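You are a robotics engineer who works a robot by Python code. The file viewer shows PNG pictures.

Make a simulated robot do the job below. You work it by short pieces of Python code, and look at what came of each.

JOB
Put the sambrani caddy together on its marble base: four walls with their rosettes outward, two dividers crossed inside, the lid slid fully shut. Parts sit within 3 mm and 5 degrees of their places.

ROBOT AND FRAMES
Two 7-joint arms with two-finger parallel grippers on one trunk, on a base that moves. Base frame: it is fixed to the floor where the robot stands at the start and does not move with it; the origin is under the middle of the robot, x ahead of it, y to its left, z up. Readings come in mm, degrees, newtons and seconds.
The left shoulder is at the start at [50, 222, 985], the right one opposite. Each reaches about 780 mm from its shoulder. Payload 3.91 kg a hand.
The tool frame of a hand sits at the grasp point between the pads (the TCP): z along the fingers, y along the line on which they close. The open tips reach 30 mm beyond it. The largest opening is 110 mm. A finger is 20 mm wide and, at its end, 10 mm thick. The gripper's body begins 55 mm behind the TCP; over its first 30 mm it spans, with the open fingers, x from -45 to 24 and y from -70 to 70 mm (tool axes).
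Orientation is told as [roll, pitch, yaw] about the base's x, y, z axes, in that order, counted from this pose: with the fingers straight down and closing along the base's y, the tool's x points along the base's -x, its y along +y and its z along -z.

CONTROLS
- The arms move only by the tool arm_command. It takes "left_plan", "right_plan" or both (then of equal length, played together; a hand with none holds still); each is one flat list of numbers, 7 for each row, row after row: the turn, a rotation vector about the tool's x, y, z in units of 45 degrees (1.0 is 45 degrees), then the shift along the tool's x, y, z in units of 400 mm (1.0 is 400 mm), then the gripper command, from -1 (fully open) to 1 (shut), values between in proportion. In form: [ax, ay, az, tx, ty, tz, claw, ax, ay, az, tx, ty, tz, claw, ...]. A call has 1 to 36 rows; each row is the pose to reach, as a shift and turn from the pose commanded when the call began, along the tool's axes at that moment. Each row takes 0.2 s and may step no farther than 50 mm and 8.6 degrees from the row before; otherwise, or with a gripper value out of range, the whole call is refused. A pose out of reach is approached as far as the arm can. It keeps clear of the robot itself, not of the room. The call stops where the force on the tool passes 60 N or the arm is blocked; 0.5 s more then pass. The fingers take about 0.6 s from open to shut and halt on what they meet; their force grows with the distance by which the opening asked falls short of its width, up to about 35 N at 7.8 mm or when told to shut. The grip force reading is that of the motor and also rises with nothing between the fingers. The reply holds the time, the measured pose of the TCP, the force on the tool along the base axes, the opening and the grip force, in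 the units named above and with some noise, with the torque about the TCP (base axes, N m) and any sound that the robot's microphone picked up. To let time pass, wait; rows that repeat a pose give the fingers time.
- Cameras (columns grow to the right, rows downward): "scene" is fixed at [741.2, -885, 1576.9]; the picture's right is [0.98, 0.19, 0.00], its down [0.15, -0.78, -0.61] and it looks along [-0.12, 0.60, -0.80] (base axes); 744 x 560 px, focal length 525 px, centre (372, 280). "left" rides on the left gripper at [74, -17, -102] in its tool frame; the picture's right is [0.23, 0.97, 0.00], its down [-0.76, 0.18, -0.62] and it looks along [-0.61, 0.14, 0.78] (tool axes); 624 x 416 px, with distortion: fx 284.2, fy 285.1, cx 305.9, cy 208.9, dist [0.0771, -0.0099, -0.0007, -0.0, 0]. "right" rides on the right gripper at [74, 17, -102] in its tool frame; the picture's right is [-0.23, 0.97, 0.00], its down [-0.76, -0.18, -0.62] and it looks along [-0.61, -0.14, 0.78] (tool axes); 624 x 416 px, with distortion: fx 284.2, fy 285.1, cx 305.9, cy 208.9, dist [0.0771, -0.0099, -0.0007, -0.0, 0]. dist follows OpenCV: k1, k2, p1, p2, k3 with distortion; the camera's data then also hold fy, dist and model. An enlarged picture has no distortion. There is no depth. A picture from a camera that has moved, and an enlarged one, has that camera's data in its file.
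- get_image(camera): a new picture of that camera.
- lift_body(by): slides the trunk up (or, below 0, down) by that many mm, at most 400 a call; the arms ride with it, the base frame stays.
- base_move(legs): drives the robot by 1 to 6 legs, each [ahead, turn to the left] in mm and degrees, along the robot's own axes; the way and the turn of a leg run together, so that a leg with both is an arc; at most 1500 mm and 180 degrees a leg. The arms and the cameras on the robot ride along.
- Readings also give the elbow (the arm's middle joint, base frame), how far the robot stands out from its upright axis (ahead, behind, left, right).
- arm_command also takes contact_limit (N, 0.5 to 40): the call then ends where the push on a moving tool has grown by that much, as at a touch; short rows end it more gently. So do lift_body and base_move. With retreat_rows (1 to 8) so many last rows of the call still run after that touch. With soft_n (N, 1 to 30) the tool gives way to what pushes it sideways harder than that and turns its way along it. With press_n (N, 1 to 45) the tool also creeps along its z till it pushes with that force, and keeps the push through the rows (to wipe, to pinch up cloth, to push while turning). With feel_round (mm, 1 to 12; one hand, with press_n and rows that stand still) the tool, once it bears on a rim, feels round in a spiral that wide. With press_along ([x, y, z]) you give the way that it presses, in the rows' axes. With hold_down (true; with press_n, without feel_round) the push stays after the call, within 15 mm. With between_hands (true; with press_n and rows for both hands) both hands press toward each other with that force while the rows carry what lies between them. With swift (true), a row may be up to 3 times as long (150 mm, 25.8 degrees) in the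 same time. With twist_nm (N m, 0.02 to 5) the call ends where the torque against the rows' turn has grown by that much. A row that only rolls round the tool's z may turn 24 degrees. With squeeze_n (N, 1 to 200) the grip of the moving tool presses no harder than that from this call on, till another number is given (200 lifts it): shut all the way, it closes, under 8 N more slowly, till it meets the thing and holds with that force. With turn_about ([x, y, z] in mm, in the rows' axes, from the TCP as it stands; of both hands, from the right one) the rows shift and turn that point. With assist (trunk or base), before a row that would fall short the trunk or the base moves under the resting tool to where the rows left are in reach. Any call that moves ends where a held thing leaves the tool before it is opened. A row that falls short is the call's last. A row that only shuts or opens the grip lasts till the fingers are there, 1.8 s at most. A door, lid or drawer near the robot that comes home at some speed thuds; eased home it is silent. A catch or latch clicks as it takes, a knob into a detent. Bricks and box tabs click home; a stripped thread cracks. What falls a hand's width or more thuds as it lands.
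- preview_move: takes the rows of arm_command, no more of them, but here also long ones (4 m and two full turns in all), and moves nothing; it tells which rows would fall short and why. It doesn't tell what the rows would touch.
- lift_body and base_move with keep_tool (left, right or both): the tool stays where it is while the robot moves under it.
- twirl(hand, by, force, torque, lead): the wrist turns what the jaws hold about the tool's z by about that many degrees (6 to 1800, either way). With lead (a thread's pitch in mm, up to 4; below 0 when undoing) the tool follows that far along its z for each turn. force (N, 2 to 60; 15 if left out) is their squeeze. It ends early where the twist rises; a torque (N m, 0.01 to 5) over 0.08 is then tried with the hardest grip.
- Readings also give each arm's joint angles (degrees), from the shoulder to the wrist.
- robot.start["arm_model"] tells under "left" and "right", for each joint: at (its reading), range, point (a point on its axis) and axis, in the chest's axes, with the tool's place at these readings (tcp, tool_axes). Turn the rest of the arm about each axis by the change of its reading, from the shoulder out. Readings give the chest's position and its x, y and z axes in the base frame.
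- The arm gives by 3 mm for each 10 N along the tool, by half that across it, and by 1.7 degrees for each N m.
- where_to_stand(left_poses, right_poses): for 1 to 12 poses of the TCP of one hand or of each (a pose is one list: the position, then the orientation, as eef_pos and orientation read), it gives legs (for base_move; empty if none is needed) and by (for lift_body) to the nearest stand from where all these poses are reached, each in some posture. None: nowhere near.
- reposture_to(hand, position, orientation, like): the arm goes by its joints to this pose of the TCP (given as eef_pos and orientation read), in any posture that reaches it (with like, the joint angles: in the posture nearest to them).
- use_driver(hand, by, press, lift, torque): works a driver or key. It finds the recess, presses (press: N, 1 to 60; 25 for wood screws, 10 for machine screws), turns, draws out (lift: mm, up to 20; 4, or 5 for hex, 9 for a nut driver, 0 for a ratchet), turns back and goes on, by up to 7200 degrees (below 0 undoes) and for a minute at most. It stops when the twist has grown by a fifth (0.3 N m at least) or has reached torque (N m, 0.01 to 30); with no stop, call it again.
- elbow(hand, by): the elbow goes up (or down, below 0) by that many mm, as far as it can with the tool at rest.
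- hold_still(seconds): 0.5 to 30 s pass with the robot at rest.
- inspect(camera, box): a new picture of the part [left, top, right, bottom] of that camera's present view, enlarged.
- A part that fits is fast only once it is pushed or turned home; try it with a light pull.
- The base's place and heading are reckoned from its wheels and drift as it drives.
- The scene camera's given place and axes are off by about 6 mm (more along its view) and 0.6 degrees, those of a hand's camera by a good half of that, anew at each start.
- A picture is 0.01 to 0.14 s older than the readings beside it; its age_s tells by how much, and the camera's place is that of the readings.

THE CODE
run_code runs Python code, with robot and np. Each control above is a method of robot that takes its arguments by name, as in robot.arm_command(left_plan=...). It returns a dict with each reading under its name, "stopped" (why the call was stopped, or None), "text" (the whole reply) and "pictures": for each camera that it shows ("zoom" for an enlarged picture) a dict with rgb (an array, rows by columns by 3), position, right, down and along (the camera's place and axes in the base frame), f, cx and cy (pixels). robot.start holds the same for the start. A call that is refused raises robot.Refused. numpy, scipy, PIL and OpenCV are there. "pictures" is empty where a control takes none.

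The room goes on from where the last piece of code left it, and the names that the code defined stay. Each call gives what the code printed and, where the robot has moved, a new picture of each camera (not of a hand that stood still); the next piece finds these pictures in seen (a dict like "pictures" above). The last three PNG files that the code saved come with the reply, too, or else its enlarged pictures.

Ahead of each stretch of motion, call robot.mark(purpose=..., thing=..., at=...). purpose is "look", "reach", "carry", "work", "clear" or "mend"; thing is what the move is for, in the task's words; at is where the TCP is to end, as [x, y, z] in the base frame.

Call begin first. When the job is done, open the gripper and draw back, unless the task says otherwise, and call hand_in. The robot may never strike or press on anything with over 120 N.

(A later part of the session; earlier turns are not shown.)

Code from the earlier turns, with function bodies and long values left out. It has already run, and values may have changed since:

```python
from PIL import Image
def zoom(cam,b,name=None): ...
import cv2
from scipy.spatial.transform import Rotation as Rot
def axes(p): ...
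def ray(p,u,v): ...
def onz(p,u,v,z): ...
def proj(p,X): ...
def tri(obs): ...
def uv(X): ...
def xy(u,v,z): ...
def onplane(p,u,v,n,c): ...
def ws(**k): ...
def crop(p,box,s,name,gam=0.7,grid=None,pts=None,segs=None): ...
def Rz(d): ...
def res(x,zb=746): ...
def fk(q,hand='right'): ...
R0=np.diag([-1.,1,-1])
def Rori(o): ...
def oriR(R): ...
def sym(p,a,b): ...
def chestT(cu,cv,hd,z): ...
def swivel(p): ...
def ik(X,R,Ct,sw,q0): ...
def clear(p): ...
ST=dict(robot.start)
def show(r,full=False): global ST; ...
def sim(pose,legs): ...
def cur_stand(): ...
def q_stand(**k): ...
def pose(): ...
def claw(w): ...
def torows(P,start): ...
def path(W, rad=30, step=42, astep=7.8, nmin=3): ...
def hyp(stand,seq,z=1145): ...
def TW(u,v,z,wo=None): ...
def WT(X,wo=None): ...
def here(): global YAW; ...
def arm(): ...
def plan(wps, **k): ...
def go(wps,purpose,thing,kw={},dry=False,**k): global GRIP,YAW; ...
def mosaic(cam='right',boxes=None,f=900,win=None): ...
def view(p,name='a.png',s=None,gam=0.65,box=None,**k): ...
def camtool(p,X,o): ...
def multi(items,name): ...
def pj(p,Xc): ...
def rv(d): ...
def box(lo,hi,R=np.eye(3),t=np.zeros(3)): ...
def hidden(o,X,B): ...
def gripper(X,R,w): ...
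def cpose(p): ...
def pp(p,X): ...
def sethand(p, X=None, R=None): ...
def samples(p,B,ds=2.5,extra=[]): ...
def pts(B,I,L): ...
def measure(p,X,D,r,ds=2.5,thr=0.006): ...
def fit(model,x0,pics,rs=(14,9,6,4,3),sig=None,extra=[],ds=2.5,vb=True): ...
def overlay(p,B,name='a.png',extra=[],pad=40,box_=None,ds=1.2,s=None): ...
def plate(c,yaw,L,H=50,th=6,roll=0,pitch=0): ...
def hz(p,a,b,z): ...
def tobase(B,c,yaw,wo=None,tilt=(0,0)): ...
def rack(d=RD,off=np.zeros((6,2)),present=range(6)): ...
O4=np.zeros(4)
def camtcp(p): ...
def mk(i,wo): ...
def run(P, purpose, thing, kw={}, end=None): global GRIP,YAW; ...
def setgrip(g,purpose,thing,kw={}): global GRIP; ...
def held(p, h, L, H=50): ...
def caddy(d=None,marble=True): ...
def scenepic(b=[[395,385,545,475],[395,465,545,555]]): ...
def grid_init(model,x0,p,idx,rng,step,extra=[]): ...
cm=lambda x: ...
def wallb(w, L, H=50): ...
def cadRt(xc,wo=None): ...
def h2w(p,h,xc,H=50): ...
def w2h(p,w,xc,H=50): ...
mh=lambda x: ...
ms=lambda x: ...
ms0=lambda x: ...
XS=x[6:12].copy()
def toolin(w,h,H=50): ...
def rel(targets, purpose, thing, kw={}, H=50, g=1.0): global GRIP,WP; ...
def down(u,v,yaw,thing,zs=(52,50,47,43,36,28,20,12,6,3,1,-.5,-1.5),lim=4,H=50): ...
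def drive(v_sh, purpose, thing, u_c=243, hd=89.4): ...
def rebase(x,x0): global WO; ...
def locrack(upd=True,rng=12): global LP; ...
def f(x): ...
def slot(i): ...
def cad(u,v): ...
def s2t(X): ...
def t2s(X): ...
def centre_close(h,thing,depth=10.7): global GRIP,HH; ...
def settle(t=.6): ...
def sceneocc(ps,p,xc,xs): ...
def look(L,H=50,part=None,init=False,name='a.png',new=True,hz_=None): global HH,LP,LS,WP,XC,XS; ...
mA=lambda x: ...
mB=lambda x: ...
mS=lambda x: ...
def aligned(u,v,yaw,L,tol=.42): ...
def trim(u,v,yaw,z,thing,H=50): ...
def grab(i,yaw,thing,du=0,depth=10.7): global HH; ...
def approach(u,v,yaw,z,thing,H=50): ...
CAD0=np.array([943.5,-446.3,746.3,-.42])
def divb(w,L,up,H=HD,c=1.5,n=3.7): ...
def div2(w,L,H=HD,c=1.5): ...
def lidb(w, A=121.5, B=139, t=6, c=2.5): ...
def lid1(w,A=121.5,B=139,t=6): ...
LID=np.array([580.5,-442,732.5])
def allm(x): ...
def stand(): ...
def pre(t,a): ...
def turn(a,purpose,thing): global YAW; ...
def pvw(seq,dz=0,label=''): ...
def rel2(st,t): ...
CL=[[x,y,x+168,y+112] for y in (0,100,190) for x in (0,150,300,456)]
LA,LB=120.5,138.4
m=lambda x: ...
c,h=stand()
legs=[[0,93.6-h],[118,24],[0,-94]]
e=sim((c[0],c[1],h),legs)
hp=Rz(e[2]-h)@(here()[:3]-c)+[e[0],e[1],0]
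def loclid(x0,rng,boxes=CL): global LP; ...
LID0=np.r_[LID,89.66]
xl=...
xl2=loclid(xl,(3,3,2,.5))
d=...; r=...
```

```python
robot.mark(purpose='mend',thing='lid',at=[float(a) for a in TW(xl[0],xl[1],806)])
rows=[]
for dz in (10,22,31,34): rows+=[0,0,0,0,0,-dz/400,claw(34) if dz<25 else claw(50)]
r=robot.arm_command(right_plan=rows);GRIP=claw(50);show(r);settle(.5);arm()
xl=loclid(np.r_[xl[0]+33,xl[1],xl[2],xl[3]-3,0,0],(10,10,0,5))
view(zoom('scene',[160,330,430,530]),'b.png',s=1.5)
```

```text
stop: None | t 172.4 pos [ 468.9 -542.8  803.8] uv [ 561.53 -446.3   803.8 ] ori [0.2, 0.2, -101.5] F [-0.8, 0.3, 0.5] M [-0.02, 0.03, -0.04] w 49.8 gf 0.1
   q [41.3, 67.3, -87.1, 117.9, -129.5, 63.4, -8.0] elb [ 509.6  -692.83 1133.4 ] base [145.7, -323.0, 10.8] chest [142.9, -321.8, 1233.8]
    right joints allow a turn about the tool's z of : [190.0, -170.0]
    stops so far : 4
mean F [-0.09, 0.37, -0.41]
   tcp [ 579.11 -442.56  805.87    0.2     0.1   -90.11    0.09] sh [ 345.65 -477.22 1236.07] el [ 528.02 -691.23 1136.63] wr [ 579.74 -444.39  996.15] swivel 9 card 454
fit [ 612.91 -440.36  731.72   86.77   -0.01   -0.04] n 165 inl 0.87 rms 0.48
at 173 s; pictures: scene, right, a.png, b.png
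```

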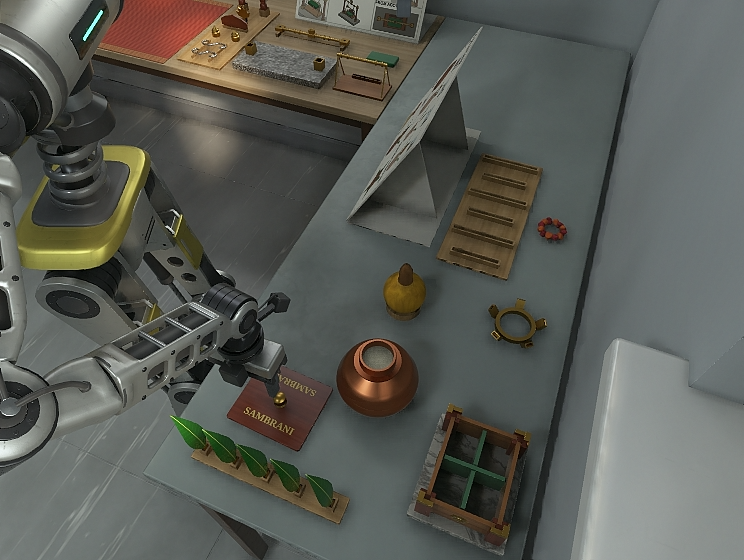

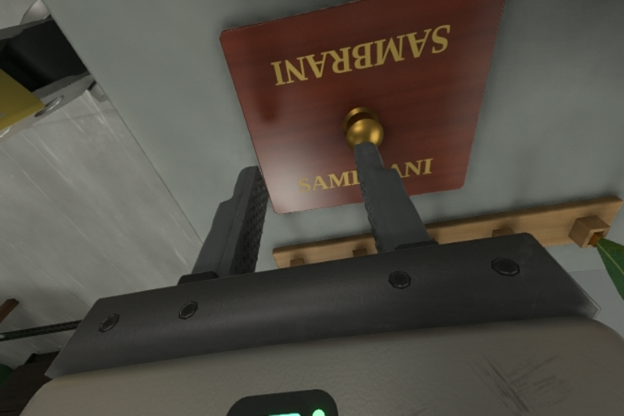

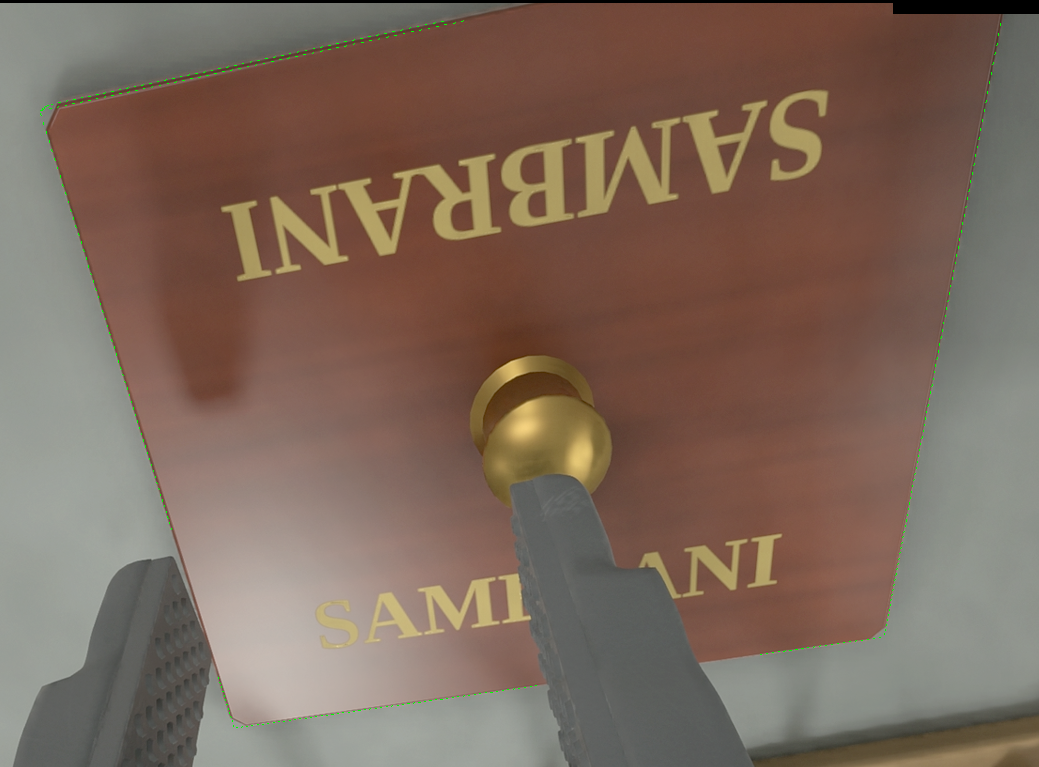

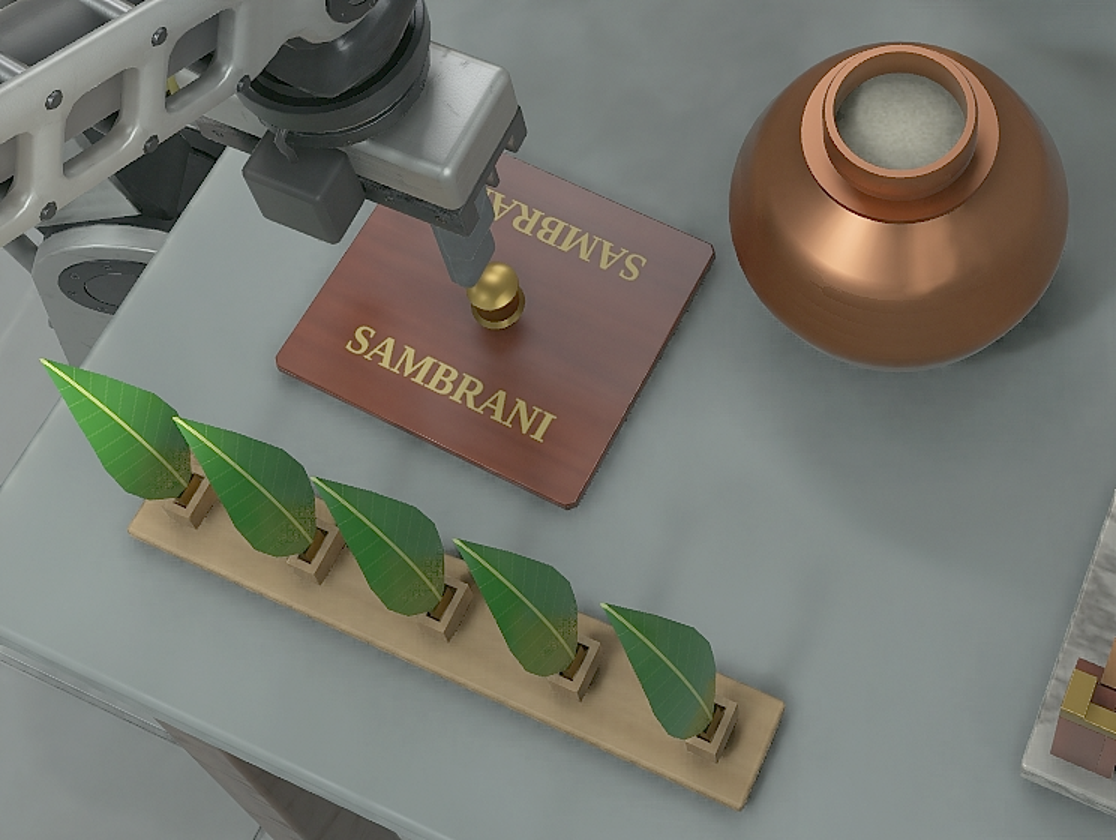

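```python
print(here())
```

```text
[ 579.11 -442.56  805.87    0.2     0.1   -90.11    0.09]
at 173 s; pictures: none, as the robot has not moved
```

```python
a=robot.get_image(camera='right')['pictures']['right'];b=robot.get_image(camera='scene')['pictures']['scene']
Image.fromarray(a['rgb']).resize((1248,832),Image.LANCZOS).save('h.png');Image.fromarray(b['rgb']).resize((1488,1120),Image.LANCZOS).save('s.png')
```

```text
at 173 s; pictures: h.png, s.png
```

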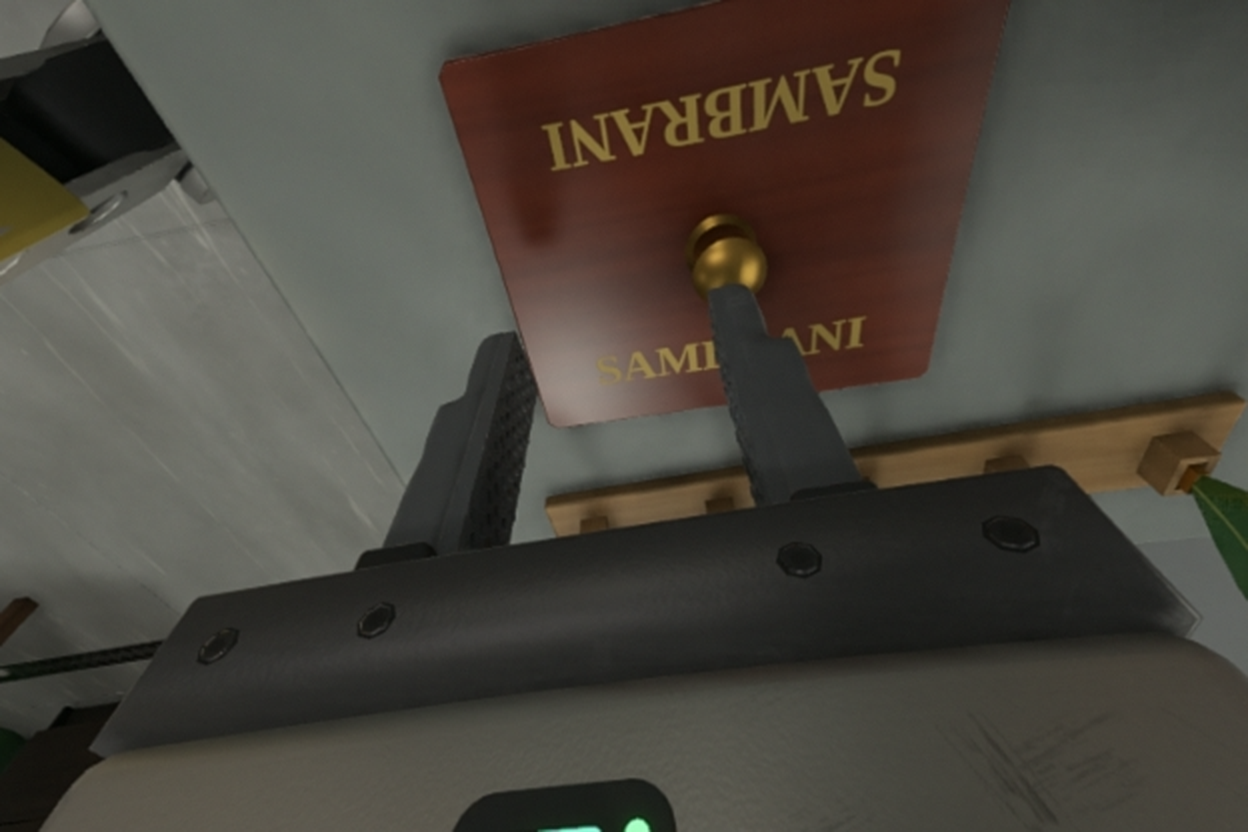

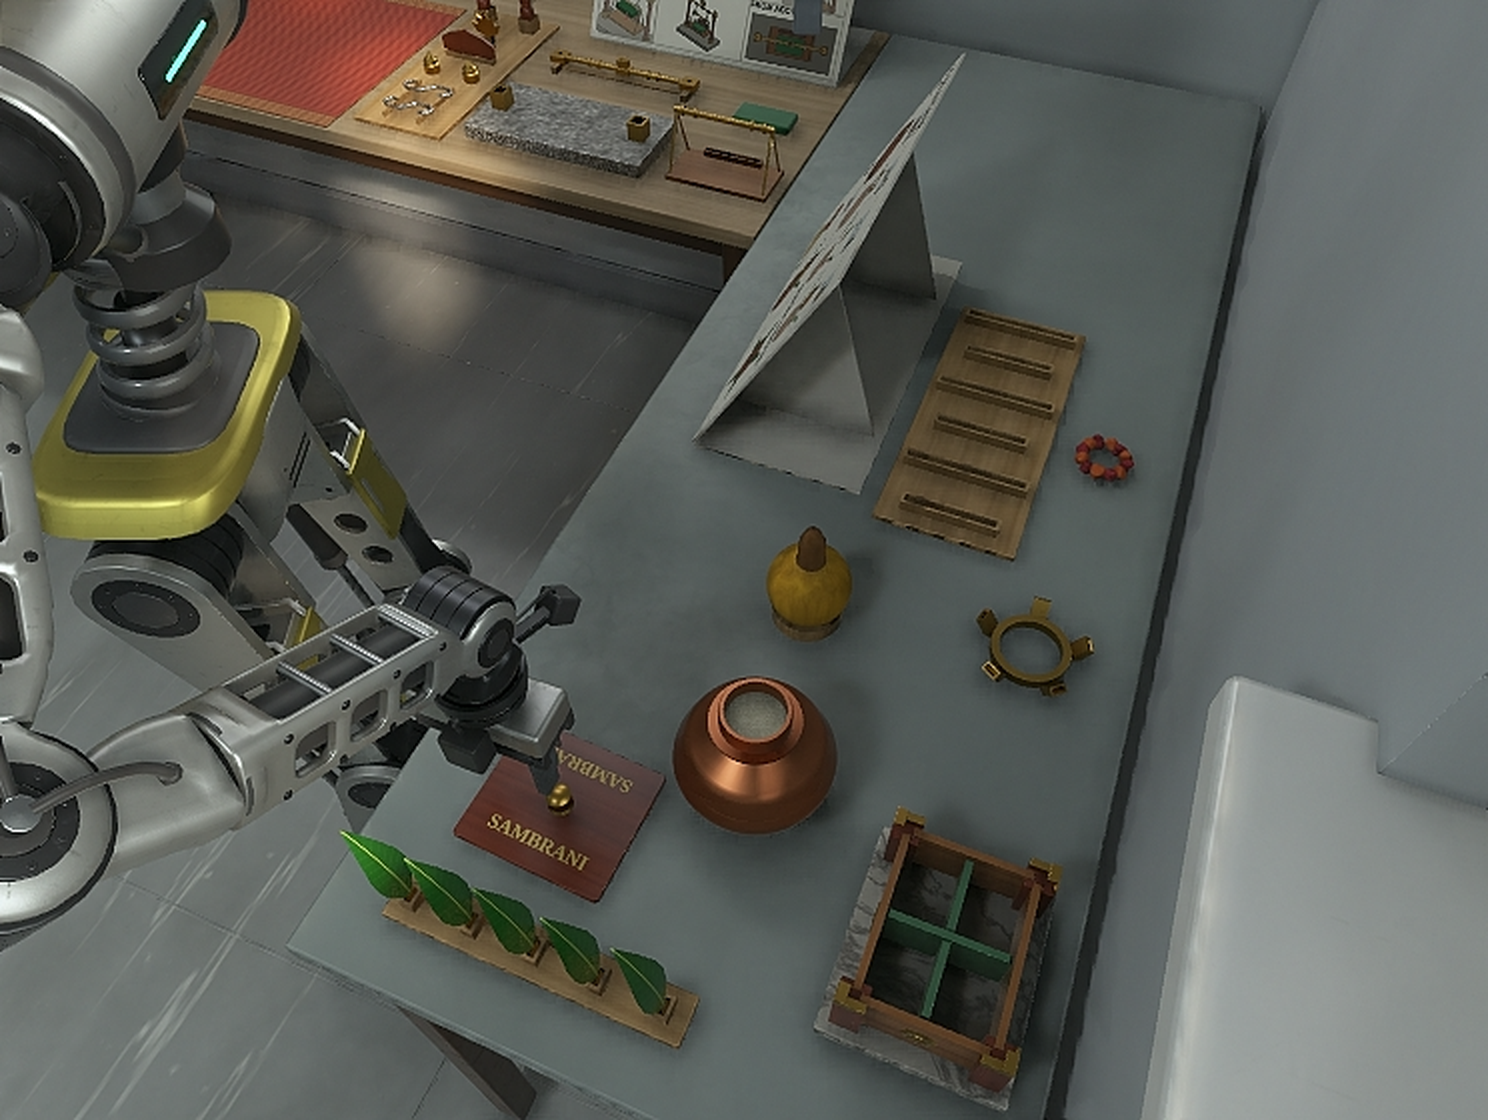

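```python
xl=loclid(xl,(4,4,2,1));print(xl)
h=here();zt=xl[2]+6.2+34;yw=xl[3]-180
r=go([(xl[0],xl[1],h[2]-3,yw,claw(50)),(xl[0],xl[1],zt,yw,claw(50))],'reach','lid',kw=dict(contact_limit=5),rad=12)
settle(.5)
xl2=loclid(xl,(6,6,2,1));print(xl2,here())
```

```text
fit [ 612.91 -440.36  731.73   86.77   -0.02   -0.07] n 165 inl 0.87 rms 0.47
[ 612.91 -440.36  731.73   86.77   -0.02   -0.07]
stop: None | t 175.7 pos [ 503.  -548.1  770.9] uv [ 596.02 -445.18  770.9 ] ori [0.1, -0.1, -104.4] F [0.4, -0.3, 0.3] M [-0.01, 0.0, 0.03] w 49.8 gf 0.0
   q [42.7, 62.1, -88.7, 105.9, -126.2, 59.0, -10.8] elb [ 518.41 -673.25 1116.7 ] base [145.7, -323.0, 10.8] chest [142.9, -321.8, 1233.9]
    right joints allow a turn about the tool's z of : [190.0, -170.0]
    stops so far : 4
   tcp [ 613.55 -440.82  773.07    0.1    -0.1   -93.01    0.09] sh [ 345.65 -477.22 1236.07] el [ 539.81 -672.23 1121.09] wr [ 614.11 -442.7   962.55] swivel 10 card 446
mean F [0.24, -0.02, 0.19]
fit [ 614.12 -440.4   732.61   86.68   -0.02   -0.06] n 166 inl 0.76 rms 0.40
[ 614.12 -440.4   732.61   86.68   -0.02   -0.06] [ 613.49 -441.04  773.07    0.1    -0.1   -93.11    0.09]
at 176 s; pictures: scene, right, a.png
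```

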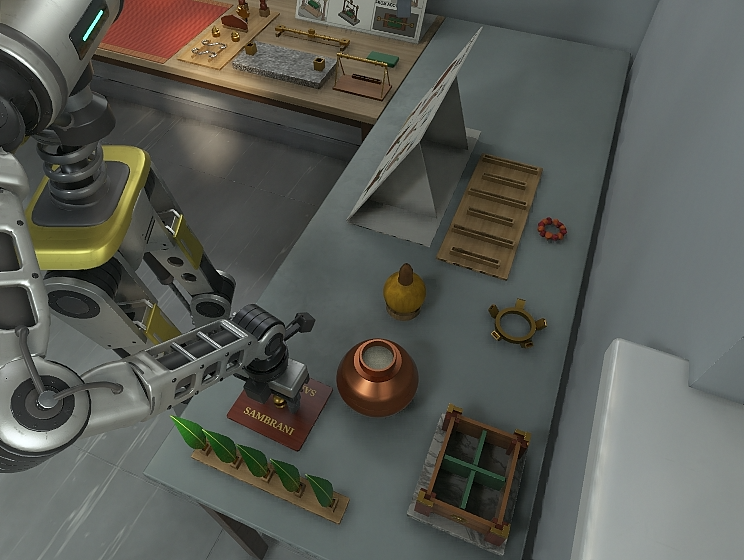

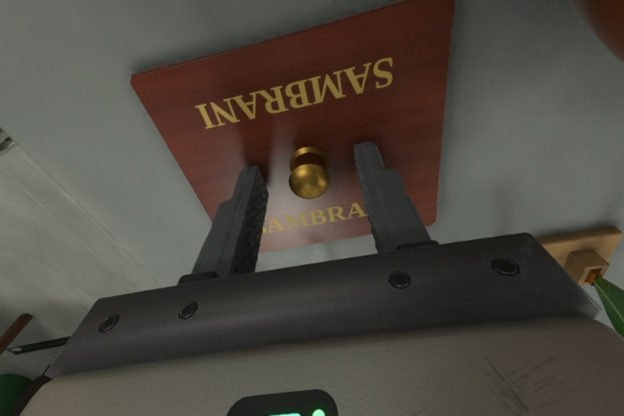

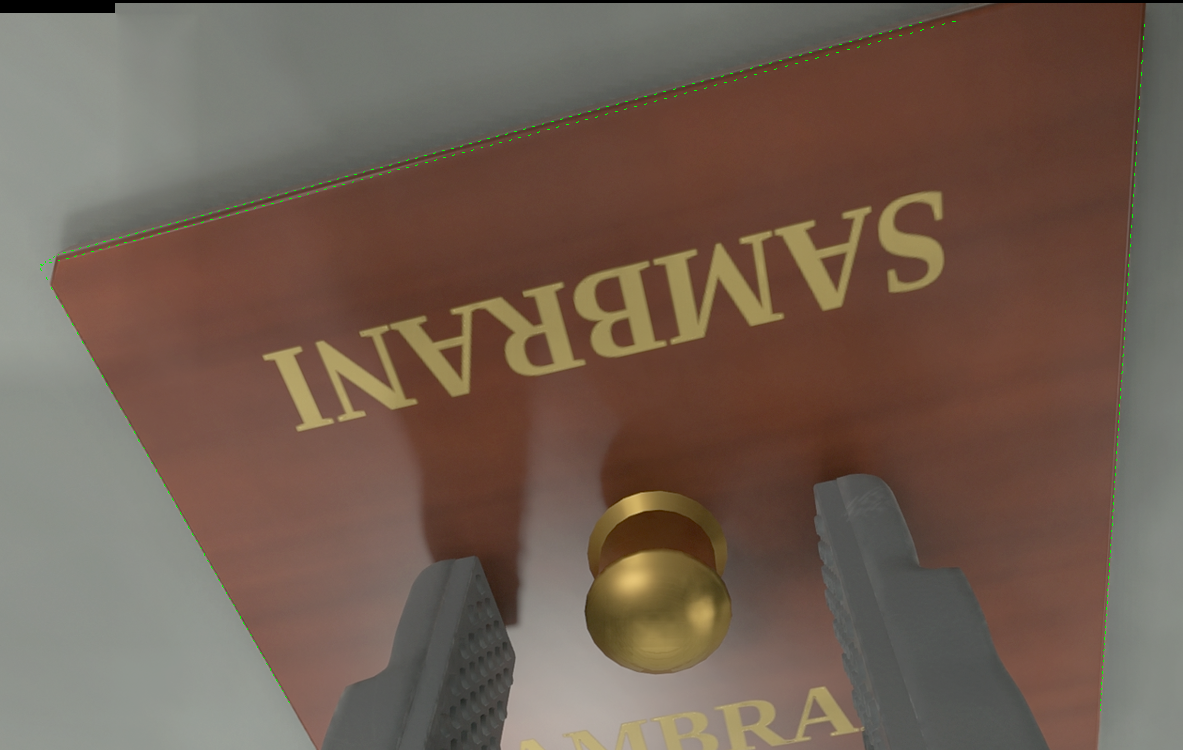

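```python
r=setgrip(1,'reach','lid')
xl3=loclid(xl2,(3,3,2,1));print(xl3,here())
h=here()
W=[(h[0]-12,h[1]-2,h[2]+30,h[5],1),(h[0]-10,h[1]-2,905,h[5]-5,1),(700,-446,928,-130,1),(865,-446,918,-180.4,1)]
go(W,'carry','lid',dry=True,rad=40)
```

```text
stop: None | t 176.7 pos [ 502.9 -548.3  770.8] uv [ 595.96 -445.39  770.8 ] ori [0.1, -0.1, -104.5] F [-0.4, -0.1, -0.6] M [-0.02, -0.05, -0.01] w 19.4 gf 34.9
   q [42.6, 62.1, -88.7, 106.0, -126.2, 59.0, -10.8] elb [ 518.41 -673.25 1116.7 ] base [145.7, -323.0, 10.8] chest [143.0, -321.8, 1233.8]
    left_mean force : [0.03, 0.32, 0.35]
    right_mean force : [0.09, 0.25, -0.03]
    right joints allow a turn about the tool's z of : [190.0, -170.0]
    stops so far : 4
fit [ 613.59 -440.42  732.55   86.66   -0.01   -0.05] n 182 inl 0.77 rms 0.42
[ 613.59 -440.42  732.55   86.66   -0.01   -0.05] [ 613.49 -441.04  772.97    0.1    -0.1   -93.11    1.  ]
16 rows; NOT MOVED: every row is in reach
at 177 s; pictures: scene, right, a.png
```

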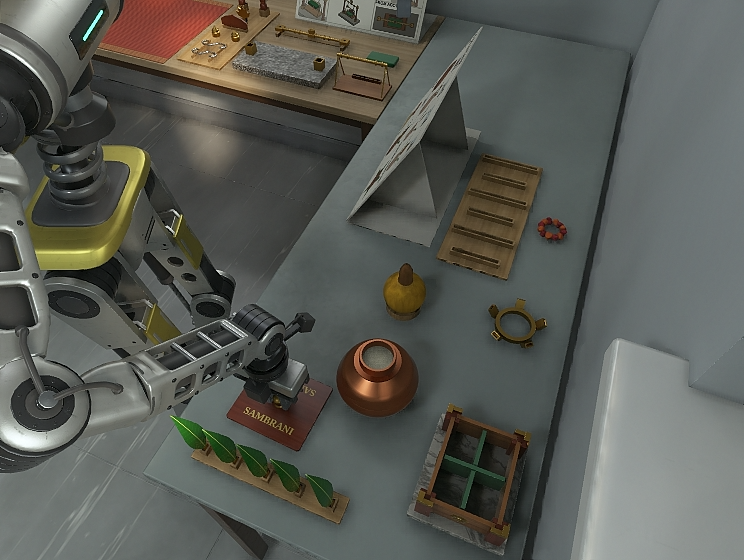

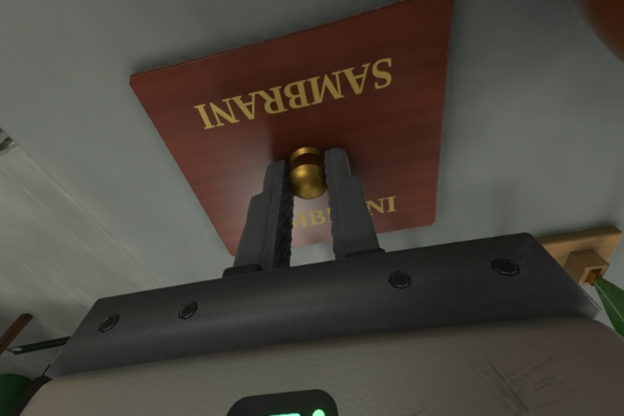

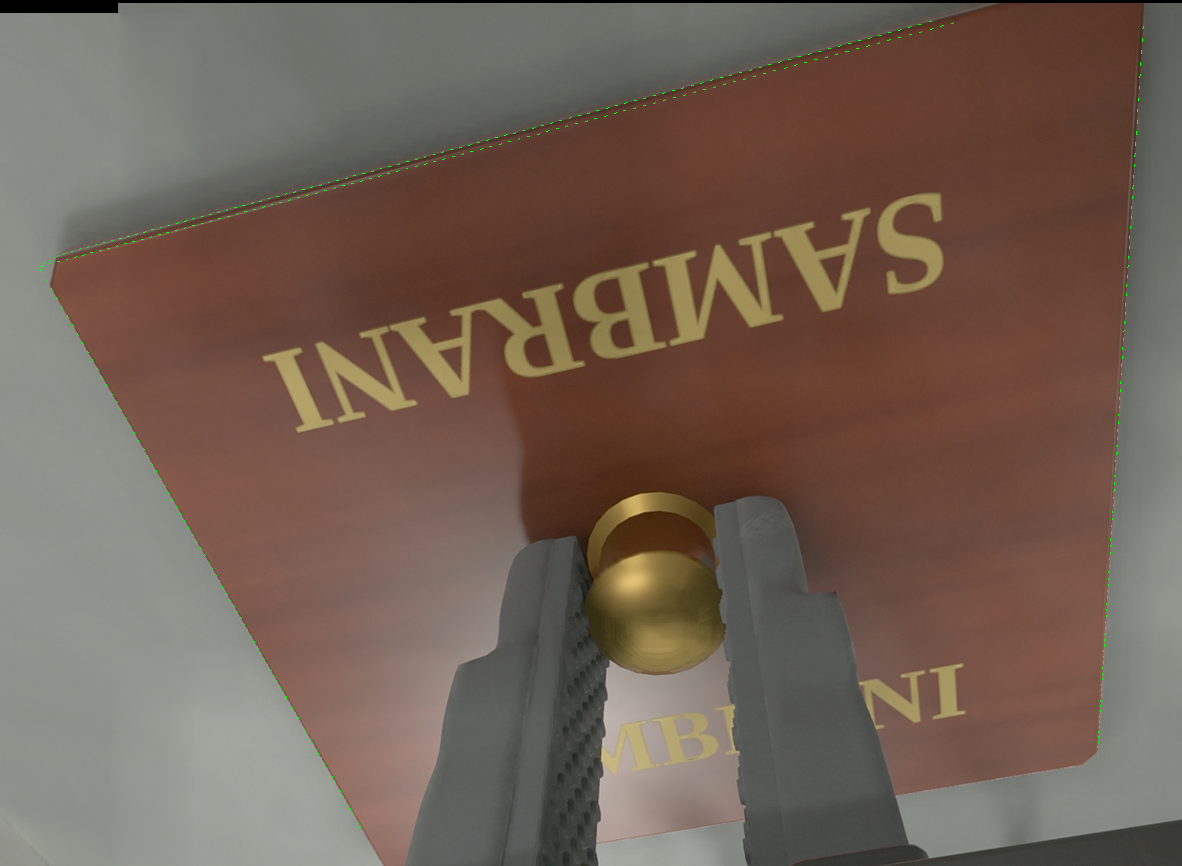

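```python
LP0=LP
B0=tobase(lid1([0]*6,LA,LB,6.2),xl3[:3],xl3[3],None,xl3[4:6])[0]
top=B0[1]+B0[0]@[0,0,3.1]
# lid frame in the tool (sym. 180 deg so that the turn is small)
HH=np.r_[LP0['Rt'].T@(top-LP0['Xt']),np.degrees(Rot.from_matrix(LP0['Rt'].T@B0[0]@Rz(180)@R0).as_rotvec())];HH0=HH.copy();print('in hand',HH)
h=here()
W=[(h[0]-14,h[1]-1,h[2]+40,h[5],1),(h[0]-12,h[1]-1,915,h[5]-3,1),(700,-446,930,-130,1),(865,-446,918,-180.4,1)]
Wf=[h]+[[w[0],w[1],w[2],0,0,w[3],w[4]] for w in W]
g_=np.array([[x,y,40.3] for x in np.linspace(-LA/2,LA/2,25) for y in np.linspace(-LB/2,LB/2,25)])
mn=1e9
for X,R,g in path(Wf,rad=40,step=32):
    Q=X+g_@R.T;rr=np.hypot(Q[:,0]-758,Q[:,1]+362)
    dp=np.hypot(np.maximum(rr-68,0),np.maximum(Q[:,2]-861,0)).min()
    dl=np.hypot(np.maximum(Q[:,1]+540,0),np.maximum(Q[:,2]-845,0)).min()
    print(X.round(),round(dp),round(dl));mn=min(mn,dp,dl)
if mn>6:
    r=go(W,'carry','lid',rad=40,step=32)
```

```text
in hand [ 0.65  0.07 34.22 -0.03  0.1   0.21]
[ 610. -441.  782.] 11 35
[ 604. -442.  802.] 17 34
[ 600. -442.  831.] 20 33
[ 600. -442.  862.] 20 32
[ 603. -442.  892.] 17 31
[ 618. -443.  915.] 14 38
[ 639. -444.  921.] 19 39
[ 660. -444.  924.] 23 40
[ 682. -445.  927.] 26 42
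[ 704. -446.  928.] 27 43
[ 728. -446.  928.] 27 43
[ 752. -446.  926.] 25 41
[ 776. -446.  924.] 23 40
[ 800. -446.  923.] 21 38
[ 824. -446.  921.] 20 38
[ 844. -446.  919.] 18 39
[ 858. -446.  918.] 17 40
[ 865. -446.  918.] 17 41
stop: None | t 180.7 pos [ 749.1 -601.3  912.9] uv [ 847.72 -451.76  912.9 ] ori [-0.3, -0.2, 168.1] F [-0.4, -0.2, -1.5] M [0.0, -0.03, -0.02] w 19.4 gf 35.4
   q [66.0, 44.2, -70.8, 55.3, -104.8, 81.9, 31.8] elb [ 590.82 -581.92 1148.4 ] base [145.6, -323.0, 10.8] chest [143.1, -321.9, 1234.1]
    right joints allow a turn about the tool's z of : [140.0, -200.0]
    stops so far : 4
   tcp [ 865.31 -444.39  915.07   -0.3    -0.2  -180.51    1.  ] sh [ 345.87 -477.28 1236.25] el [ 612.92 -578.32 1150.1 ] wr [ 865.96 -446.92 1104.87] swivel -10 card 486
at 181 s; pictures: scene, right
```

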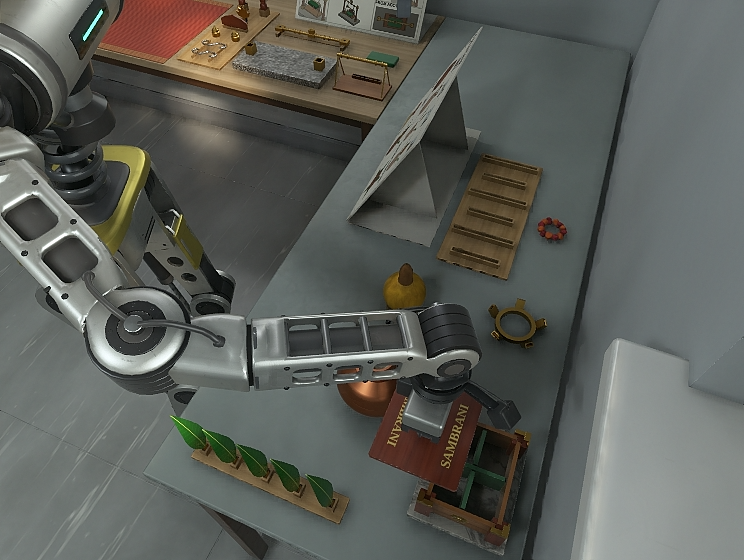

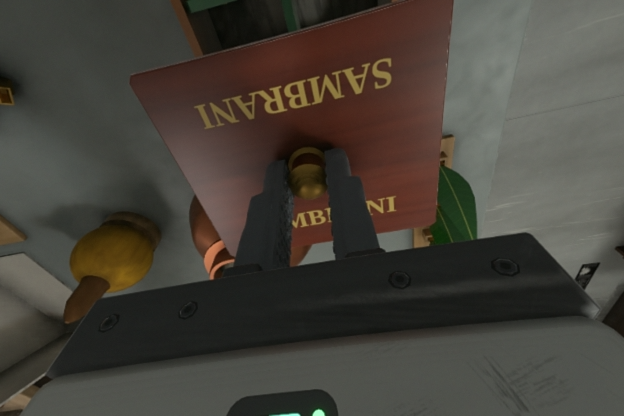

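```python
robot.mark(purpose='carry',thing='lid',at=[float(a) for a in ST['right_eef_pos']])
r=robot.base_move(legs=[[0,45.]],keep_tool='right');show(r);arm();print(r['text'][:600]);print(stand())
a=robot.get_image(camera='right')['pictures']['right']
```

```text
stop: None | t 187.8 pos [ 745.4 -611.5  913.4] uv [ 845.97 -462.47  913.4 ] ori [-0.1, -0.2, 167.5] F [1.0, -0.7, -0.9] M [-0.01, 0.04, -0.02] w 19.4 gf 35.8
   q [42.0, 113.9, -98.0, 84.5, -56.5, 43.0, 21.4] elb [ 646.87 -515.56 1306.9 ] base [138.7, -321.3, 54.9] chest [143.1, -320.0, 1232.7]
    stops so far : 4
   tcp [ 863.7  -455.12  915.57   -0.1    -0.2  -181.11    1.  ] sh [ 439.17 -332.31 1234.85] el [ 666.81 -510.12 1309.11] wr [ 863.73 -454.82 1105.37] swivel 54 card 478
t: 187.8
left_eef_pos: [299.4, 201.5, 1218.6]
left_orientation: [0.1, 0.1, 54.6]
left_ft_force: [-0.8, 0.4, -0.3]
left_moment: [-0.01, -0.05, -0.03]
left_gripper_width: 110.2
left_grip_force: 0.1
left_joint angles: [99.6, 27.6, -70.8, 70.6, 90.5, -115.1, 44.6]
left_elbow: [46.3, 137.6, 1282.0]
right_eef_pos: [745.4, -611.5, 913.4]
right_orientation: [-0.1, -0.2, 167.5]
right_ft_force: [1.0, -0.7, -0.9]
right_moment: [-0.01, 0.04, -0.02]
right_gripper_width: 19.4
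right_grip_force: 35.8
right_joint angles: [42.0, 113.9, -98.0, 84.5, -56.5, 43.0, 21.4]
right_elbow: [539.9, -626.7, 1306.9]
trunk t
(array([ 215.7 , -288.26,    0.  ]), np.float64(66.28603412010506))
at 188 s; pictures: scene, right, left
```

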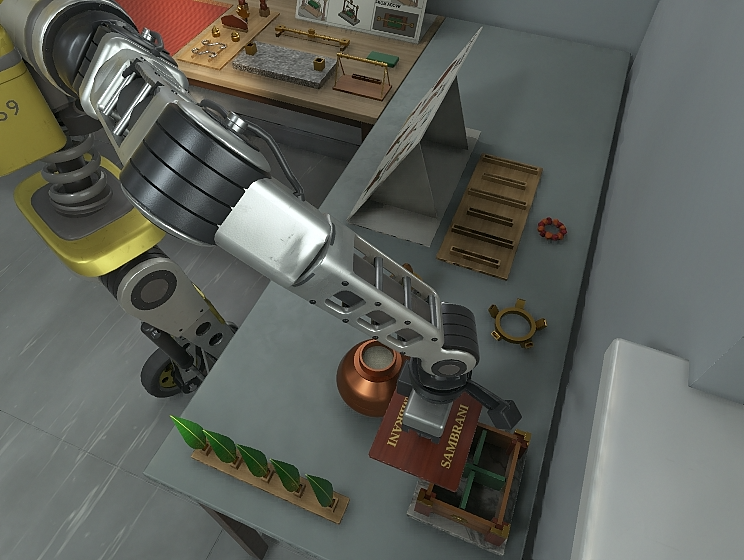

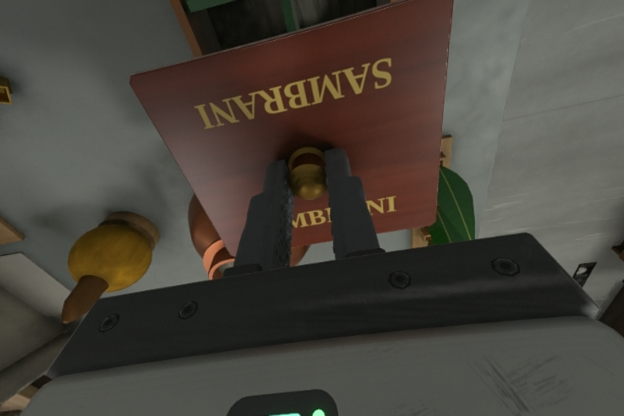

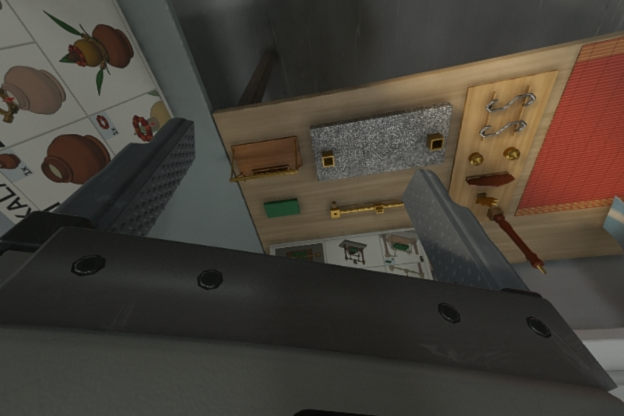

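```python
TL=6.0
RF=Rz(180)@R0
def wR(w): return Rz(w[5])@rv([w[3],w[4],0])
def lidw(p,h,xc):
    Rc,tc=cadRt(xc);R=p['Rt']@rv(h[3:6]);c=p['Xt']+p['Rt']@h[:3]+R@[0,0,TL]
    return np.r_[Rc.T@(c-tc),Rot.from_matrix(Rc.T@R@RF.T).as_euler('xyz',degrees=True)]
def heldl(p,h): return [box([-LA/2,-LB/2,0],[LA/2,LB/2,TL],p['Rt']@rv(h[3:6]),p['Xt']+p['Rt']@h[:3])]
def tooll(w,h):
    R=wR(w);Rt=R@RF@rv(h[3:6]).T;return np.array(w[:3])+R@[0,0,TL]-Rt@h[:3],Rt
SB=[[360,385,480,475],[430,385,550,475],[360,465,480,555],[430,465,550,555]]
p=sethand(mosaic(boxes=CL,f=1000));ps=scenepic(SB)
h=fit(lambda h:heldl(p,h),HH,[p],rs=(6,4,3),sig=[1,1,.3,1,1,1]);h0=fit(lambda h:heldl(LP0,h),HH,[LP0],rs=(6,4,3),sig=[1,1,.3,1,1,1])
xc=np.r_[CAD0[0]-1.5,CAD0[1]-10,CAD0[2],CAD0[3]-.5,0,0]
print(lidw(p,h,xc))
sceneocc(ps,p,xc,XS)
ml=lambda w:tobase(lid1(w,LA,LB,TL),XS[:3],XS[3],O4,XS[4:6])
w=grid_init(ml,lidw(p,h,xc),ps,(0,1,5),(10,10,2),(1,1,.5));w=fit(ml,w,[ps],rs=(7,5,3),sig=[100,100,1,.1,.1,100]);print(fit.sd)
overlay(ps,ml(w)+tobase(caddy(),XS[:3],XS[3],O4,XS[4:6]),'b.png',s=1.5)
view(p,'a.png')
```

```text
fit [ 0.66  0.75 34.35  1.08 -0.28  0.11] n 182 inl 0.93 rms 0.60
fit [ 0.67  0.51 34.41  0.74  0.02  0.22] n 182 inl 0.81 rms 0.52
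[-77.83  -0.63 128.92   1.2    0.49  -0.32]
fit [-78.16  -0.25 131.98   1.17   0.48  -0.22] n 165 inl 0.96 rms 0.45
[0.05 0.13 0.41 0.1  0.1  0.05]
at 188 s; pictures: b.png, a.png
```

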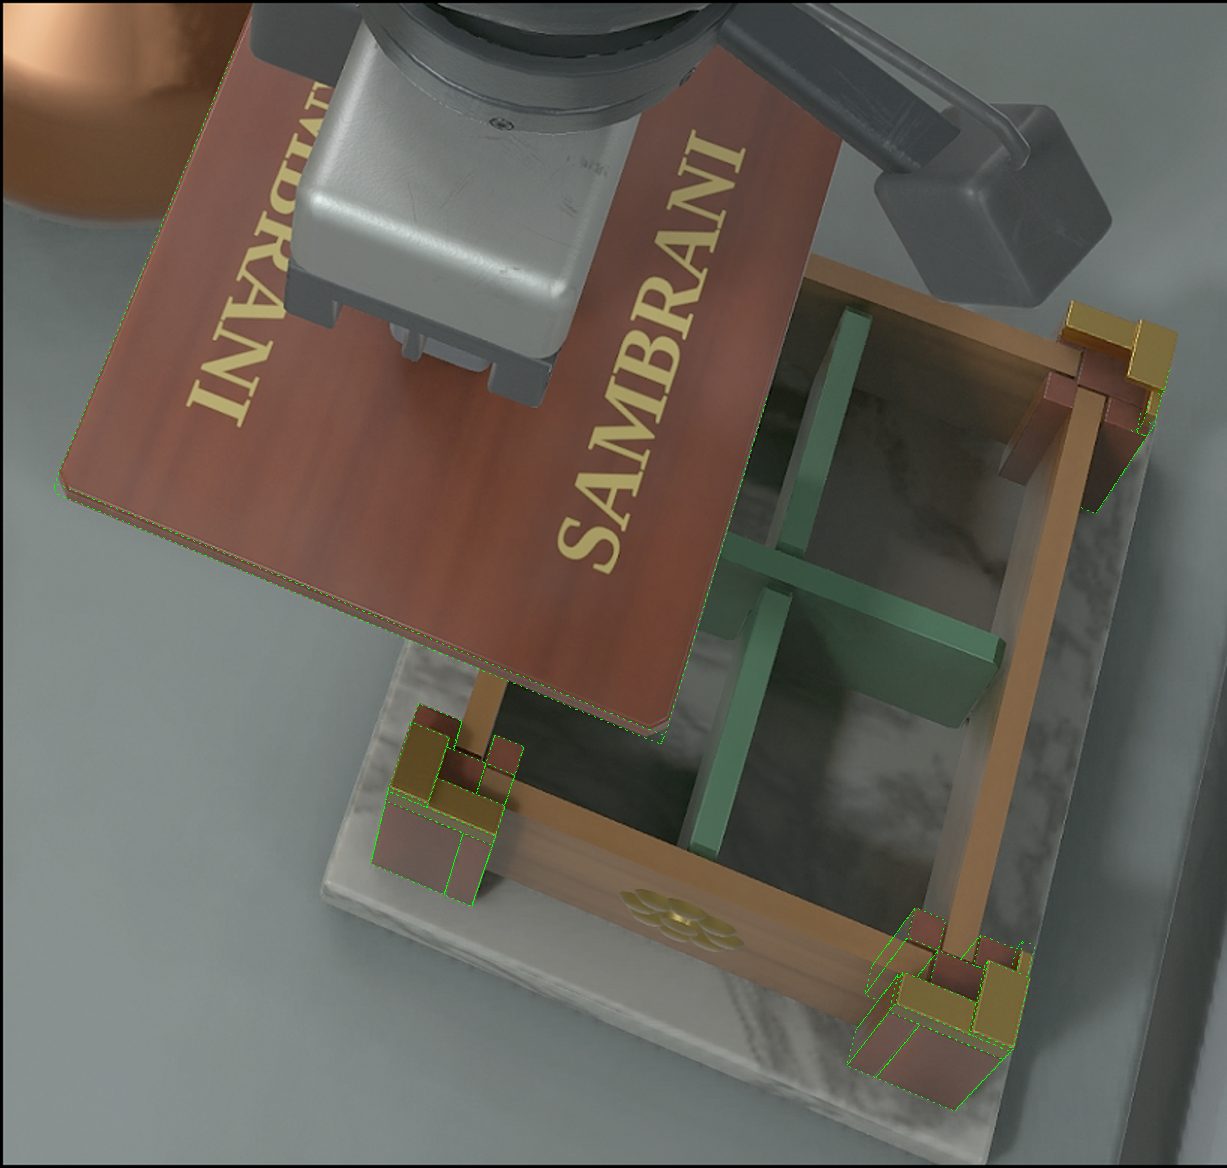

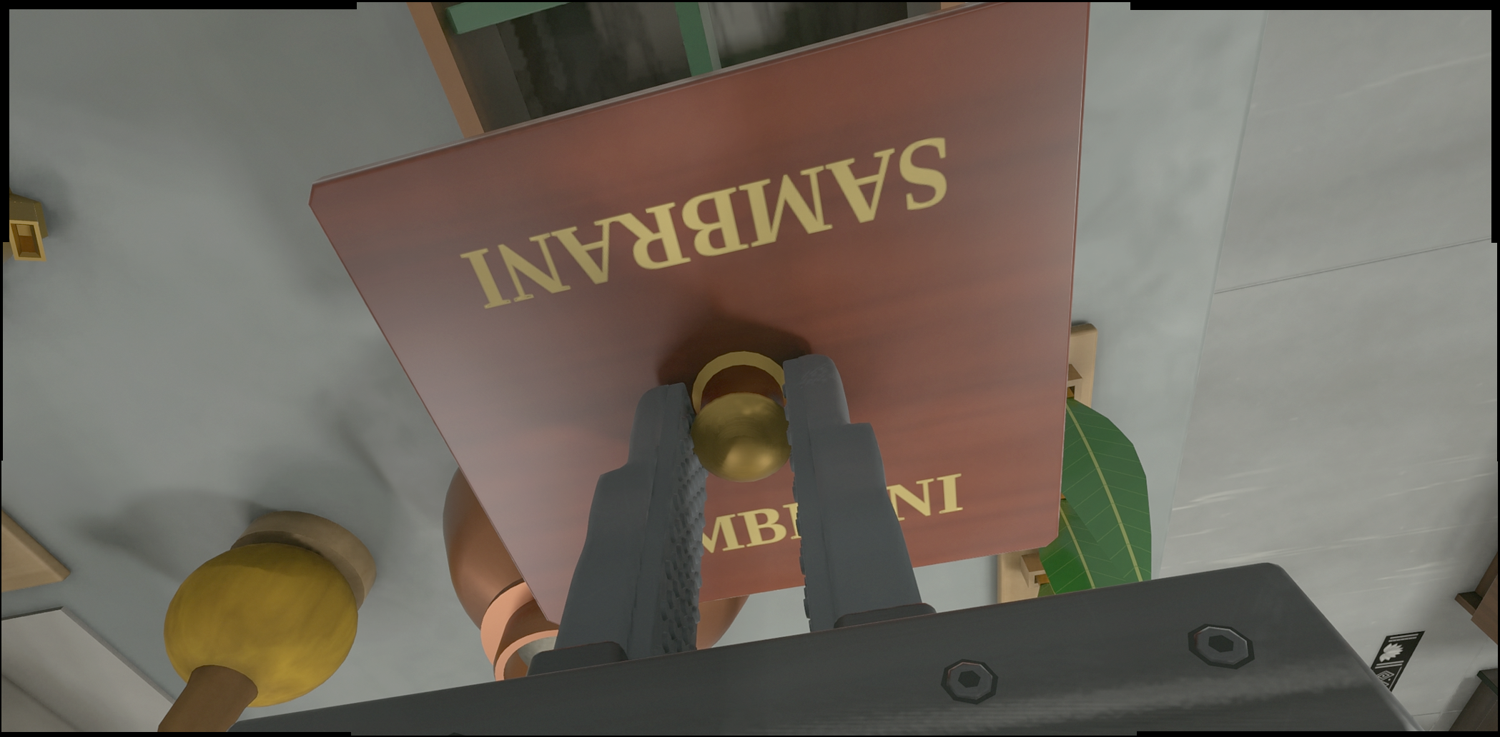

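```python
from scipy.optimize import least_squares
def yel(p):
    a=p['rgb'].astype(np.float32);y=a[...,1]-a[...,2]*.55-a[...,0]*.45
    return y
def lidpts(p,h,xy):  # points on the lid's top (tool-like axes) -> base
    return (p['Xt']+p['Rt']@h[:3])+np.c_[xy,np.zeros(len(xy))]@(p['Rt']@rv(h[3:6])).T
def rect(p,h,s=6):
    xs=np.arange(-62,62,1/s);ys=np.arange(-70,70,1/s);G=np.array(np.meshgrid(xs,ys,indexing='ij')).reshape(2,-1).T
    q=pp(p,lidpts(p,h,G)).astype(np.float32).reshape(len(xs),len(ys),2)
    y=cv2.remap(yel(p),q[...,0],q[...,1],cv2.INTER_LINEAR);return cv2.GaussianBlur(y,(0,0),1.2)-cv2.GaussianBlur(y,(0,0),12)
T0=rect(LP0,HH0);T1=rect(p,HH0)
Image.fromarray(np.clip(128+4*np.hstack([T0,T1]),0,255).astype(np.uint8)).save('a.png')
```

```text
at 188 s; pictures: a.png
```

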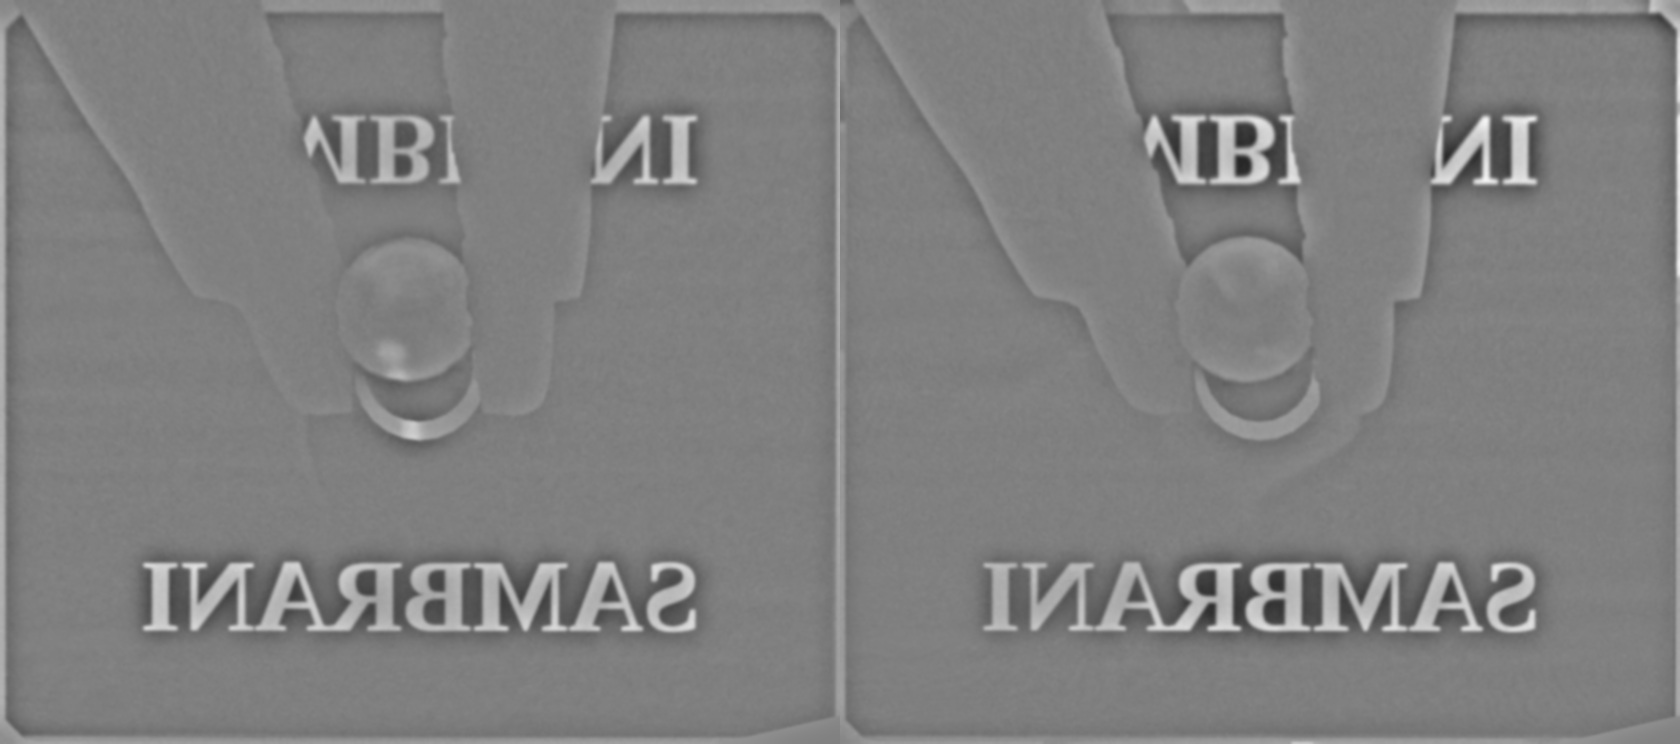

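```python
PT=[(597,c) for c in range(185,680,52)]+[(150,395),(150,655)]
def inhand(p,h,vb=True):
    h=np.array(h,float)
    for it in range(3):
        T=rect(p,h);xy0=[];xy1=[]
        for r_,c_ in PT:
            t=T0[r_-48:r_+48,c_-42:c_+42];m=(40,10,6)[it]
            S=cv2.matchTemplate(T[r_-48-m:r_+48+m,c_-42-m:c_+42+m],t,cv2.TM_CCOEFF_NORMED);i,j=np.unravel_index(S.argmax(),S.shape)
            if S.max()<.7 or min(i,j)==0 or max(i,j)==2*m: continue
            sub=lambda a,b,c:(a-c)/(2*(a-2*b+c))
            d=np.array([i+sub(*S[i-1:i+2,j])-m,j+sub(*S[i,j-1:j+2])-m])/6;a=np.array([r_/6-62,c_/6-70]);xy0.append(a);xy1.append(a+d)
        q=pp(p,lidpts(p,h,np.array(xy1)));kn=lambda h:h[:3]+rv(h[3:6])@[0,0,-19]
        f=lambda x:np.r_[(pp(p,lidpts(p,x,np.array(xy0)))-q).ravel()/.3,(kn(x)-kn(HH0))/[1,.3,1]]
        s=least_squares(f,h);h=s.x
    if vb: print('in hand',h,'n',len(xy0),'rms px %.2f'%(.3*np.std(s.fun)))
    return h
HH=inhand(p,HH0)
w=lidw(p,HH,xc);w=fit(ml,np.r_[-78.2,0.5,130.5,w[3:]],[ps],rs=(5,3,2.5),sig=[100,100,1,.05,.05,100]);WP=w.copy()
def rell(targets,purpose,thing='lid',kw={},g=1.,dry=False):
    global WP,GRIP
    st=tooll(WP,HH);gs=g if np.ndim(g) else [g]*len(targets)
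    rows=torows([tooll(np.array(t,float),HH)+(gg,) for t,gg in zip(targets,gs)],st)
    pv=robot.preview_move(right_plan=rows)['text']
    if dry or 'every row' not in pv: print('NOT MOVED',pv);return None
    X,R=pose();robot.mark(purpose=purpose,thing=thing,at=[float(a) for a in X+R@(np.array(rows[-4:-1])*400)])
    r=robot.arm_command(right_plan=rows,**kw);GRIP=gs[-1];show(r);arm();WP=np.array(targets[-1],float);return r
t=np.array([9.5,0,67,0,-5.4,0]);T_=[]
for f,fz in [(.1,.02),(.32,.12),(.58,.3),(.8,.52),(.94,.74),(1,.9),(1,.98),(1,1),(1,1)]:
    q=w+(t-w)*f;q[2]=w[2]+(t[2]-w[2])*fz;T_.append(q)
rell(T_+[[8.6,0,55,0,-5.4,0],[-10,0,55,0,-5.4,0],[-10,0,49,0,0,0],[5,0,49,0,0,0]],'carry',dry=True)
```

```text
in hand [ 0.66  0.07 34.26 -0.03  0.1   0.2 ] n 12 rms px 0.03
fit [-78.11  -0.69 132.05   0.1    0.11  -0.25] n 165 inl 0.96 rms 0.45
NOT MOVED every row is in reach
at 188 s; pictures: scene
```

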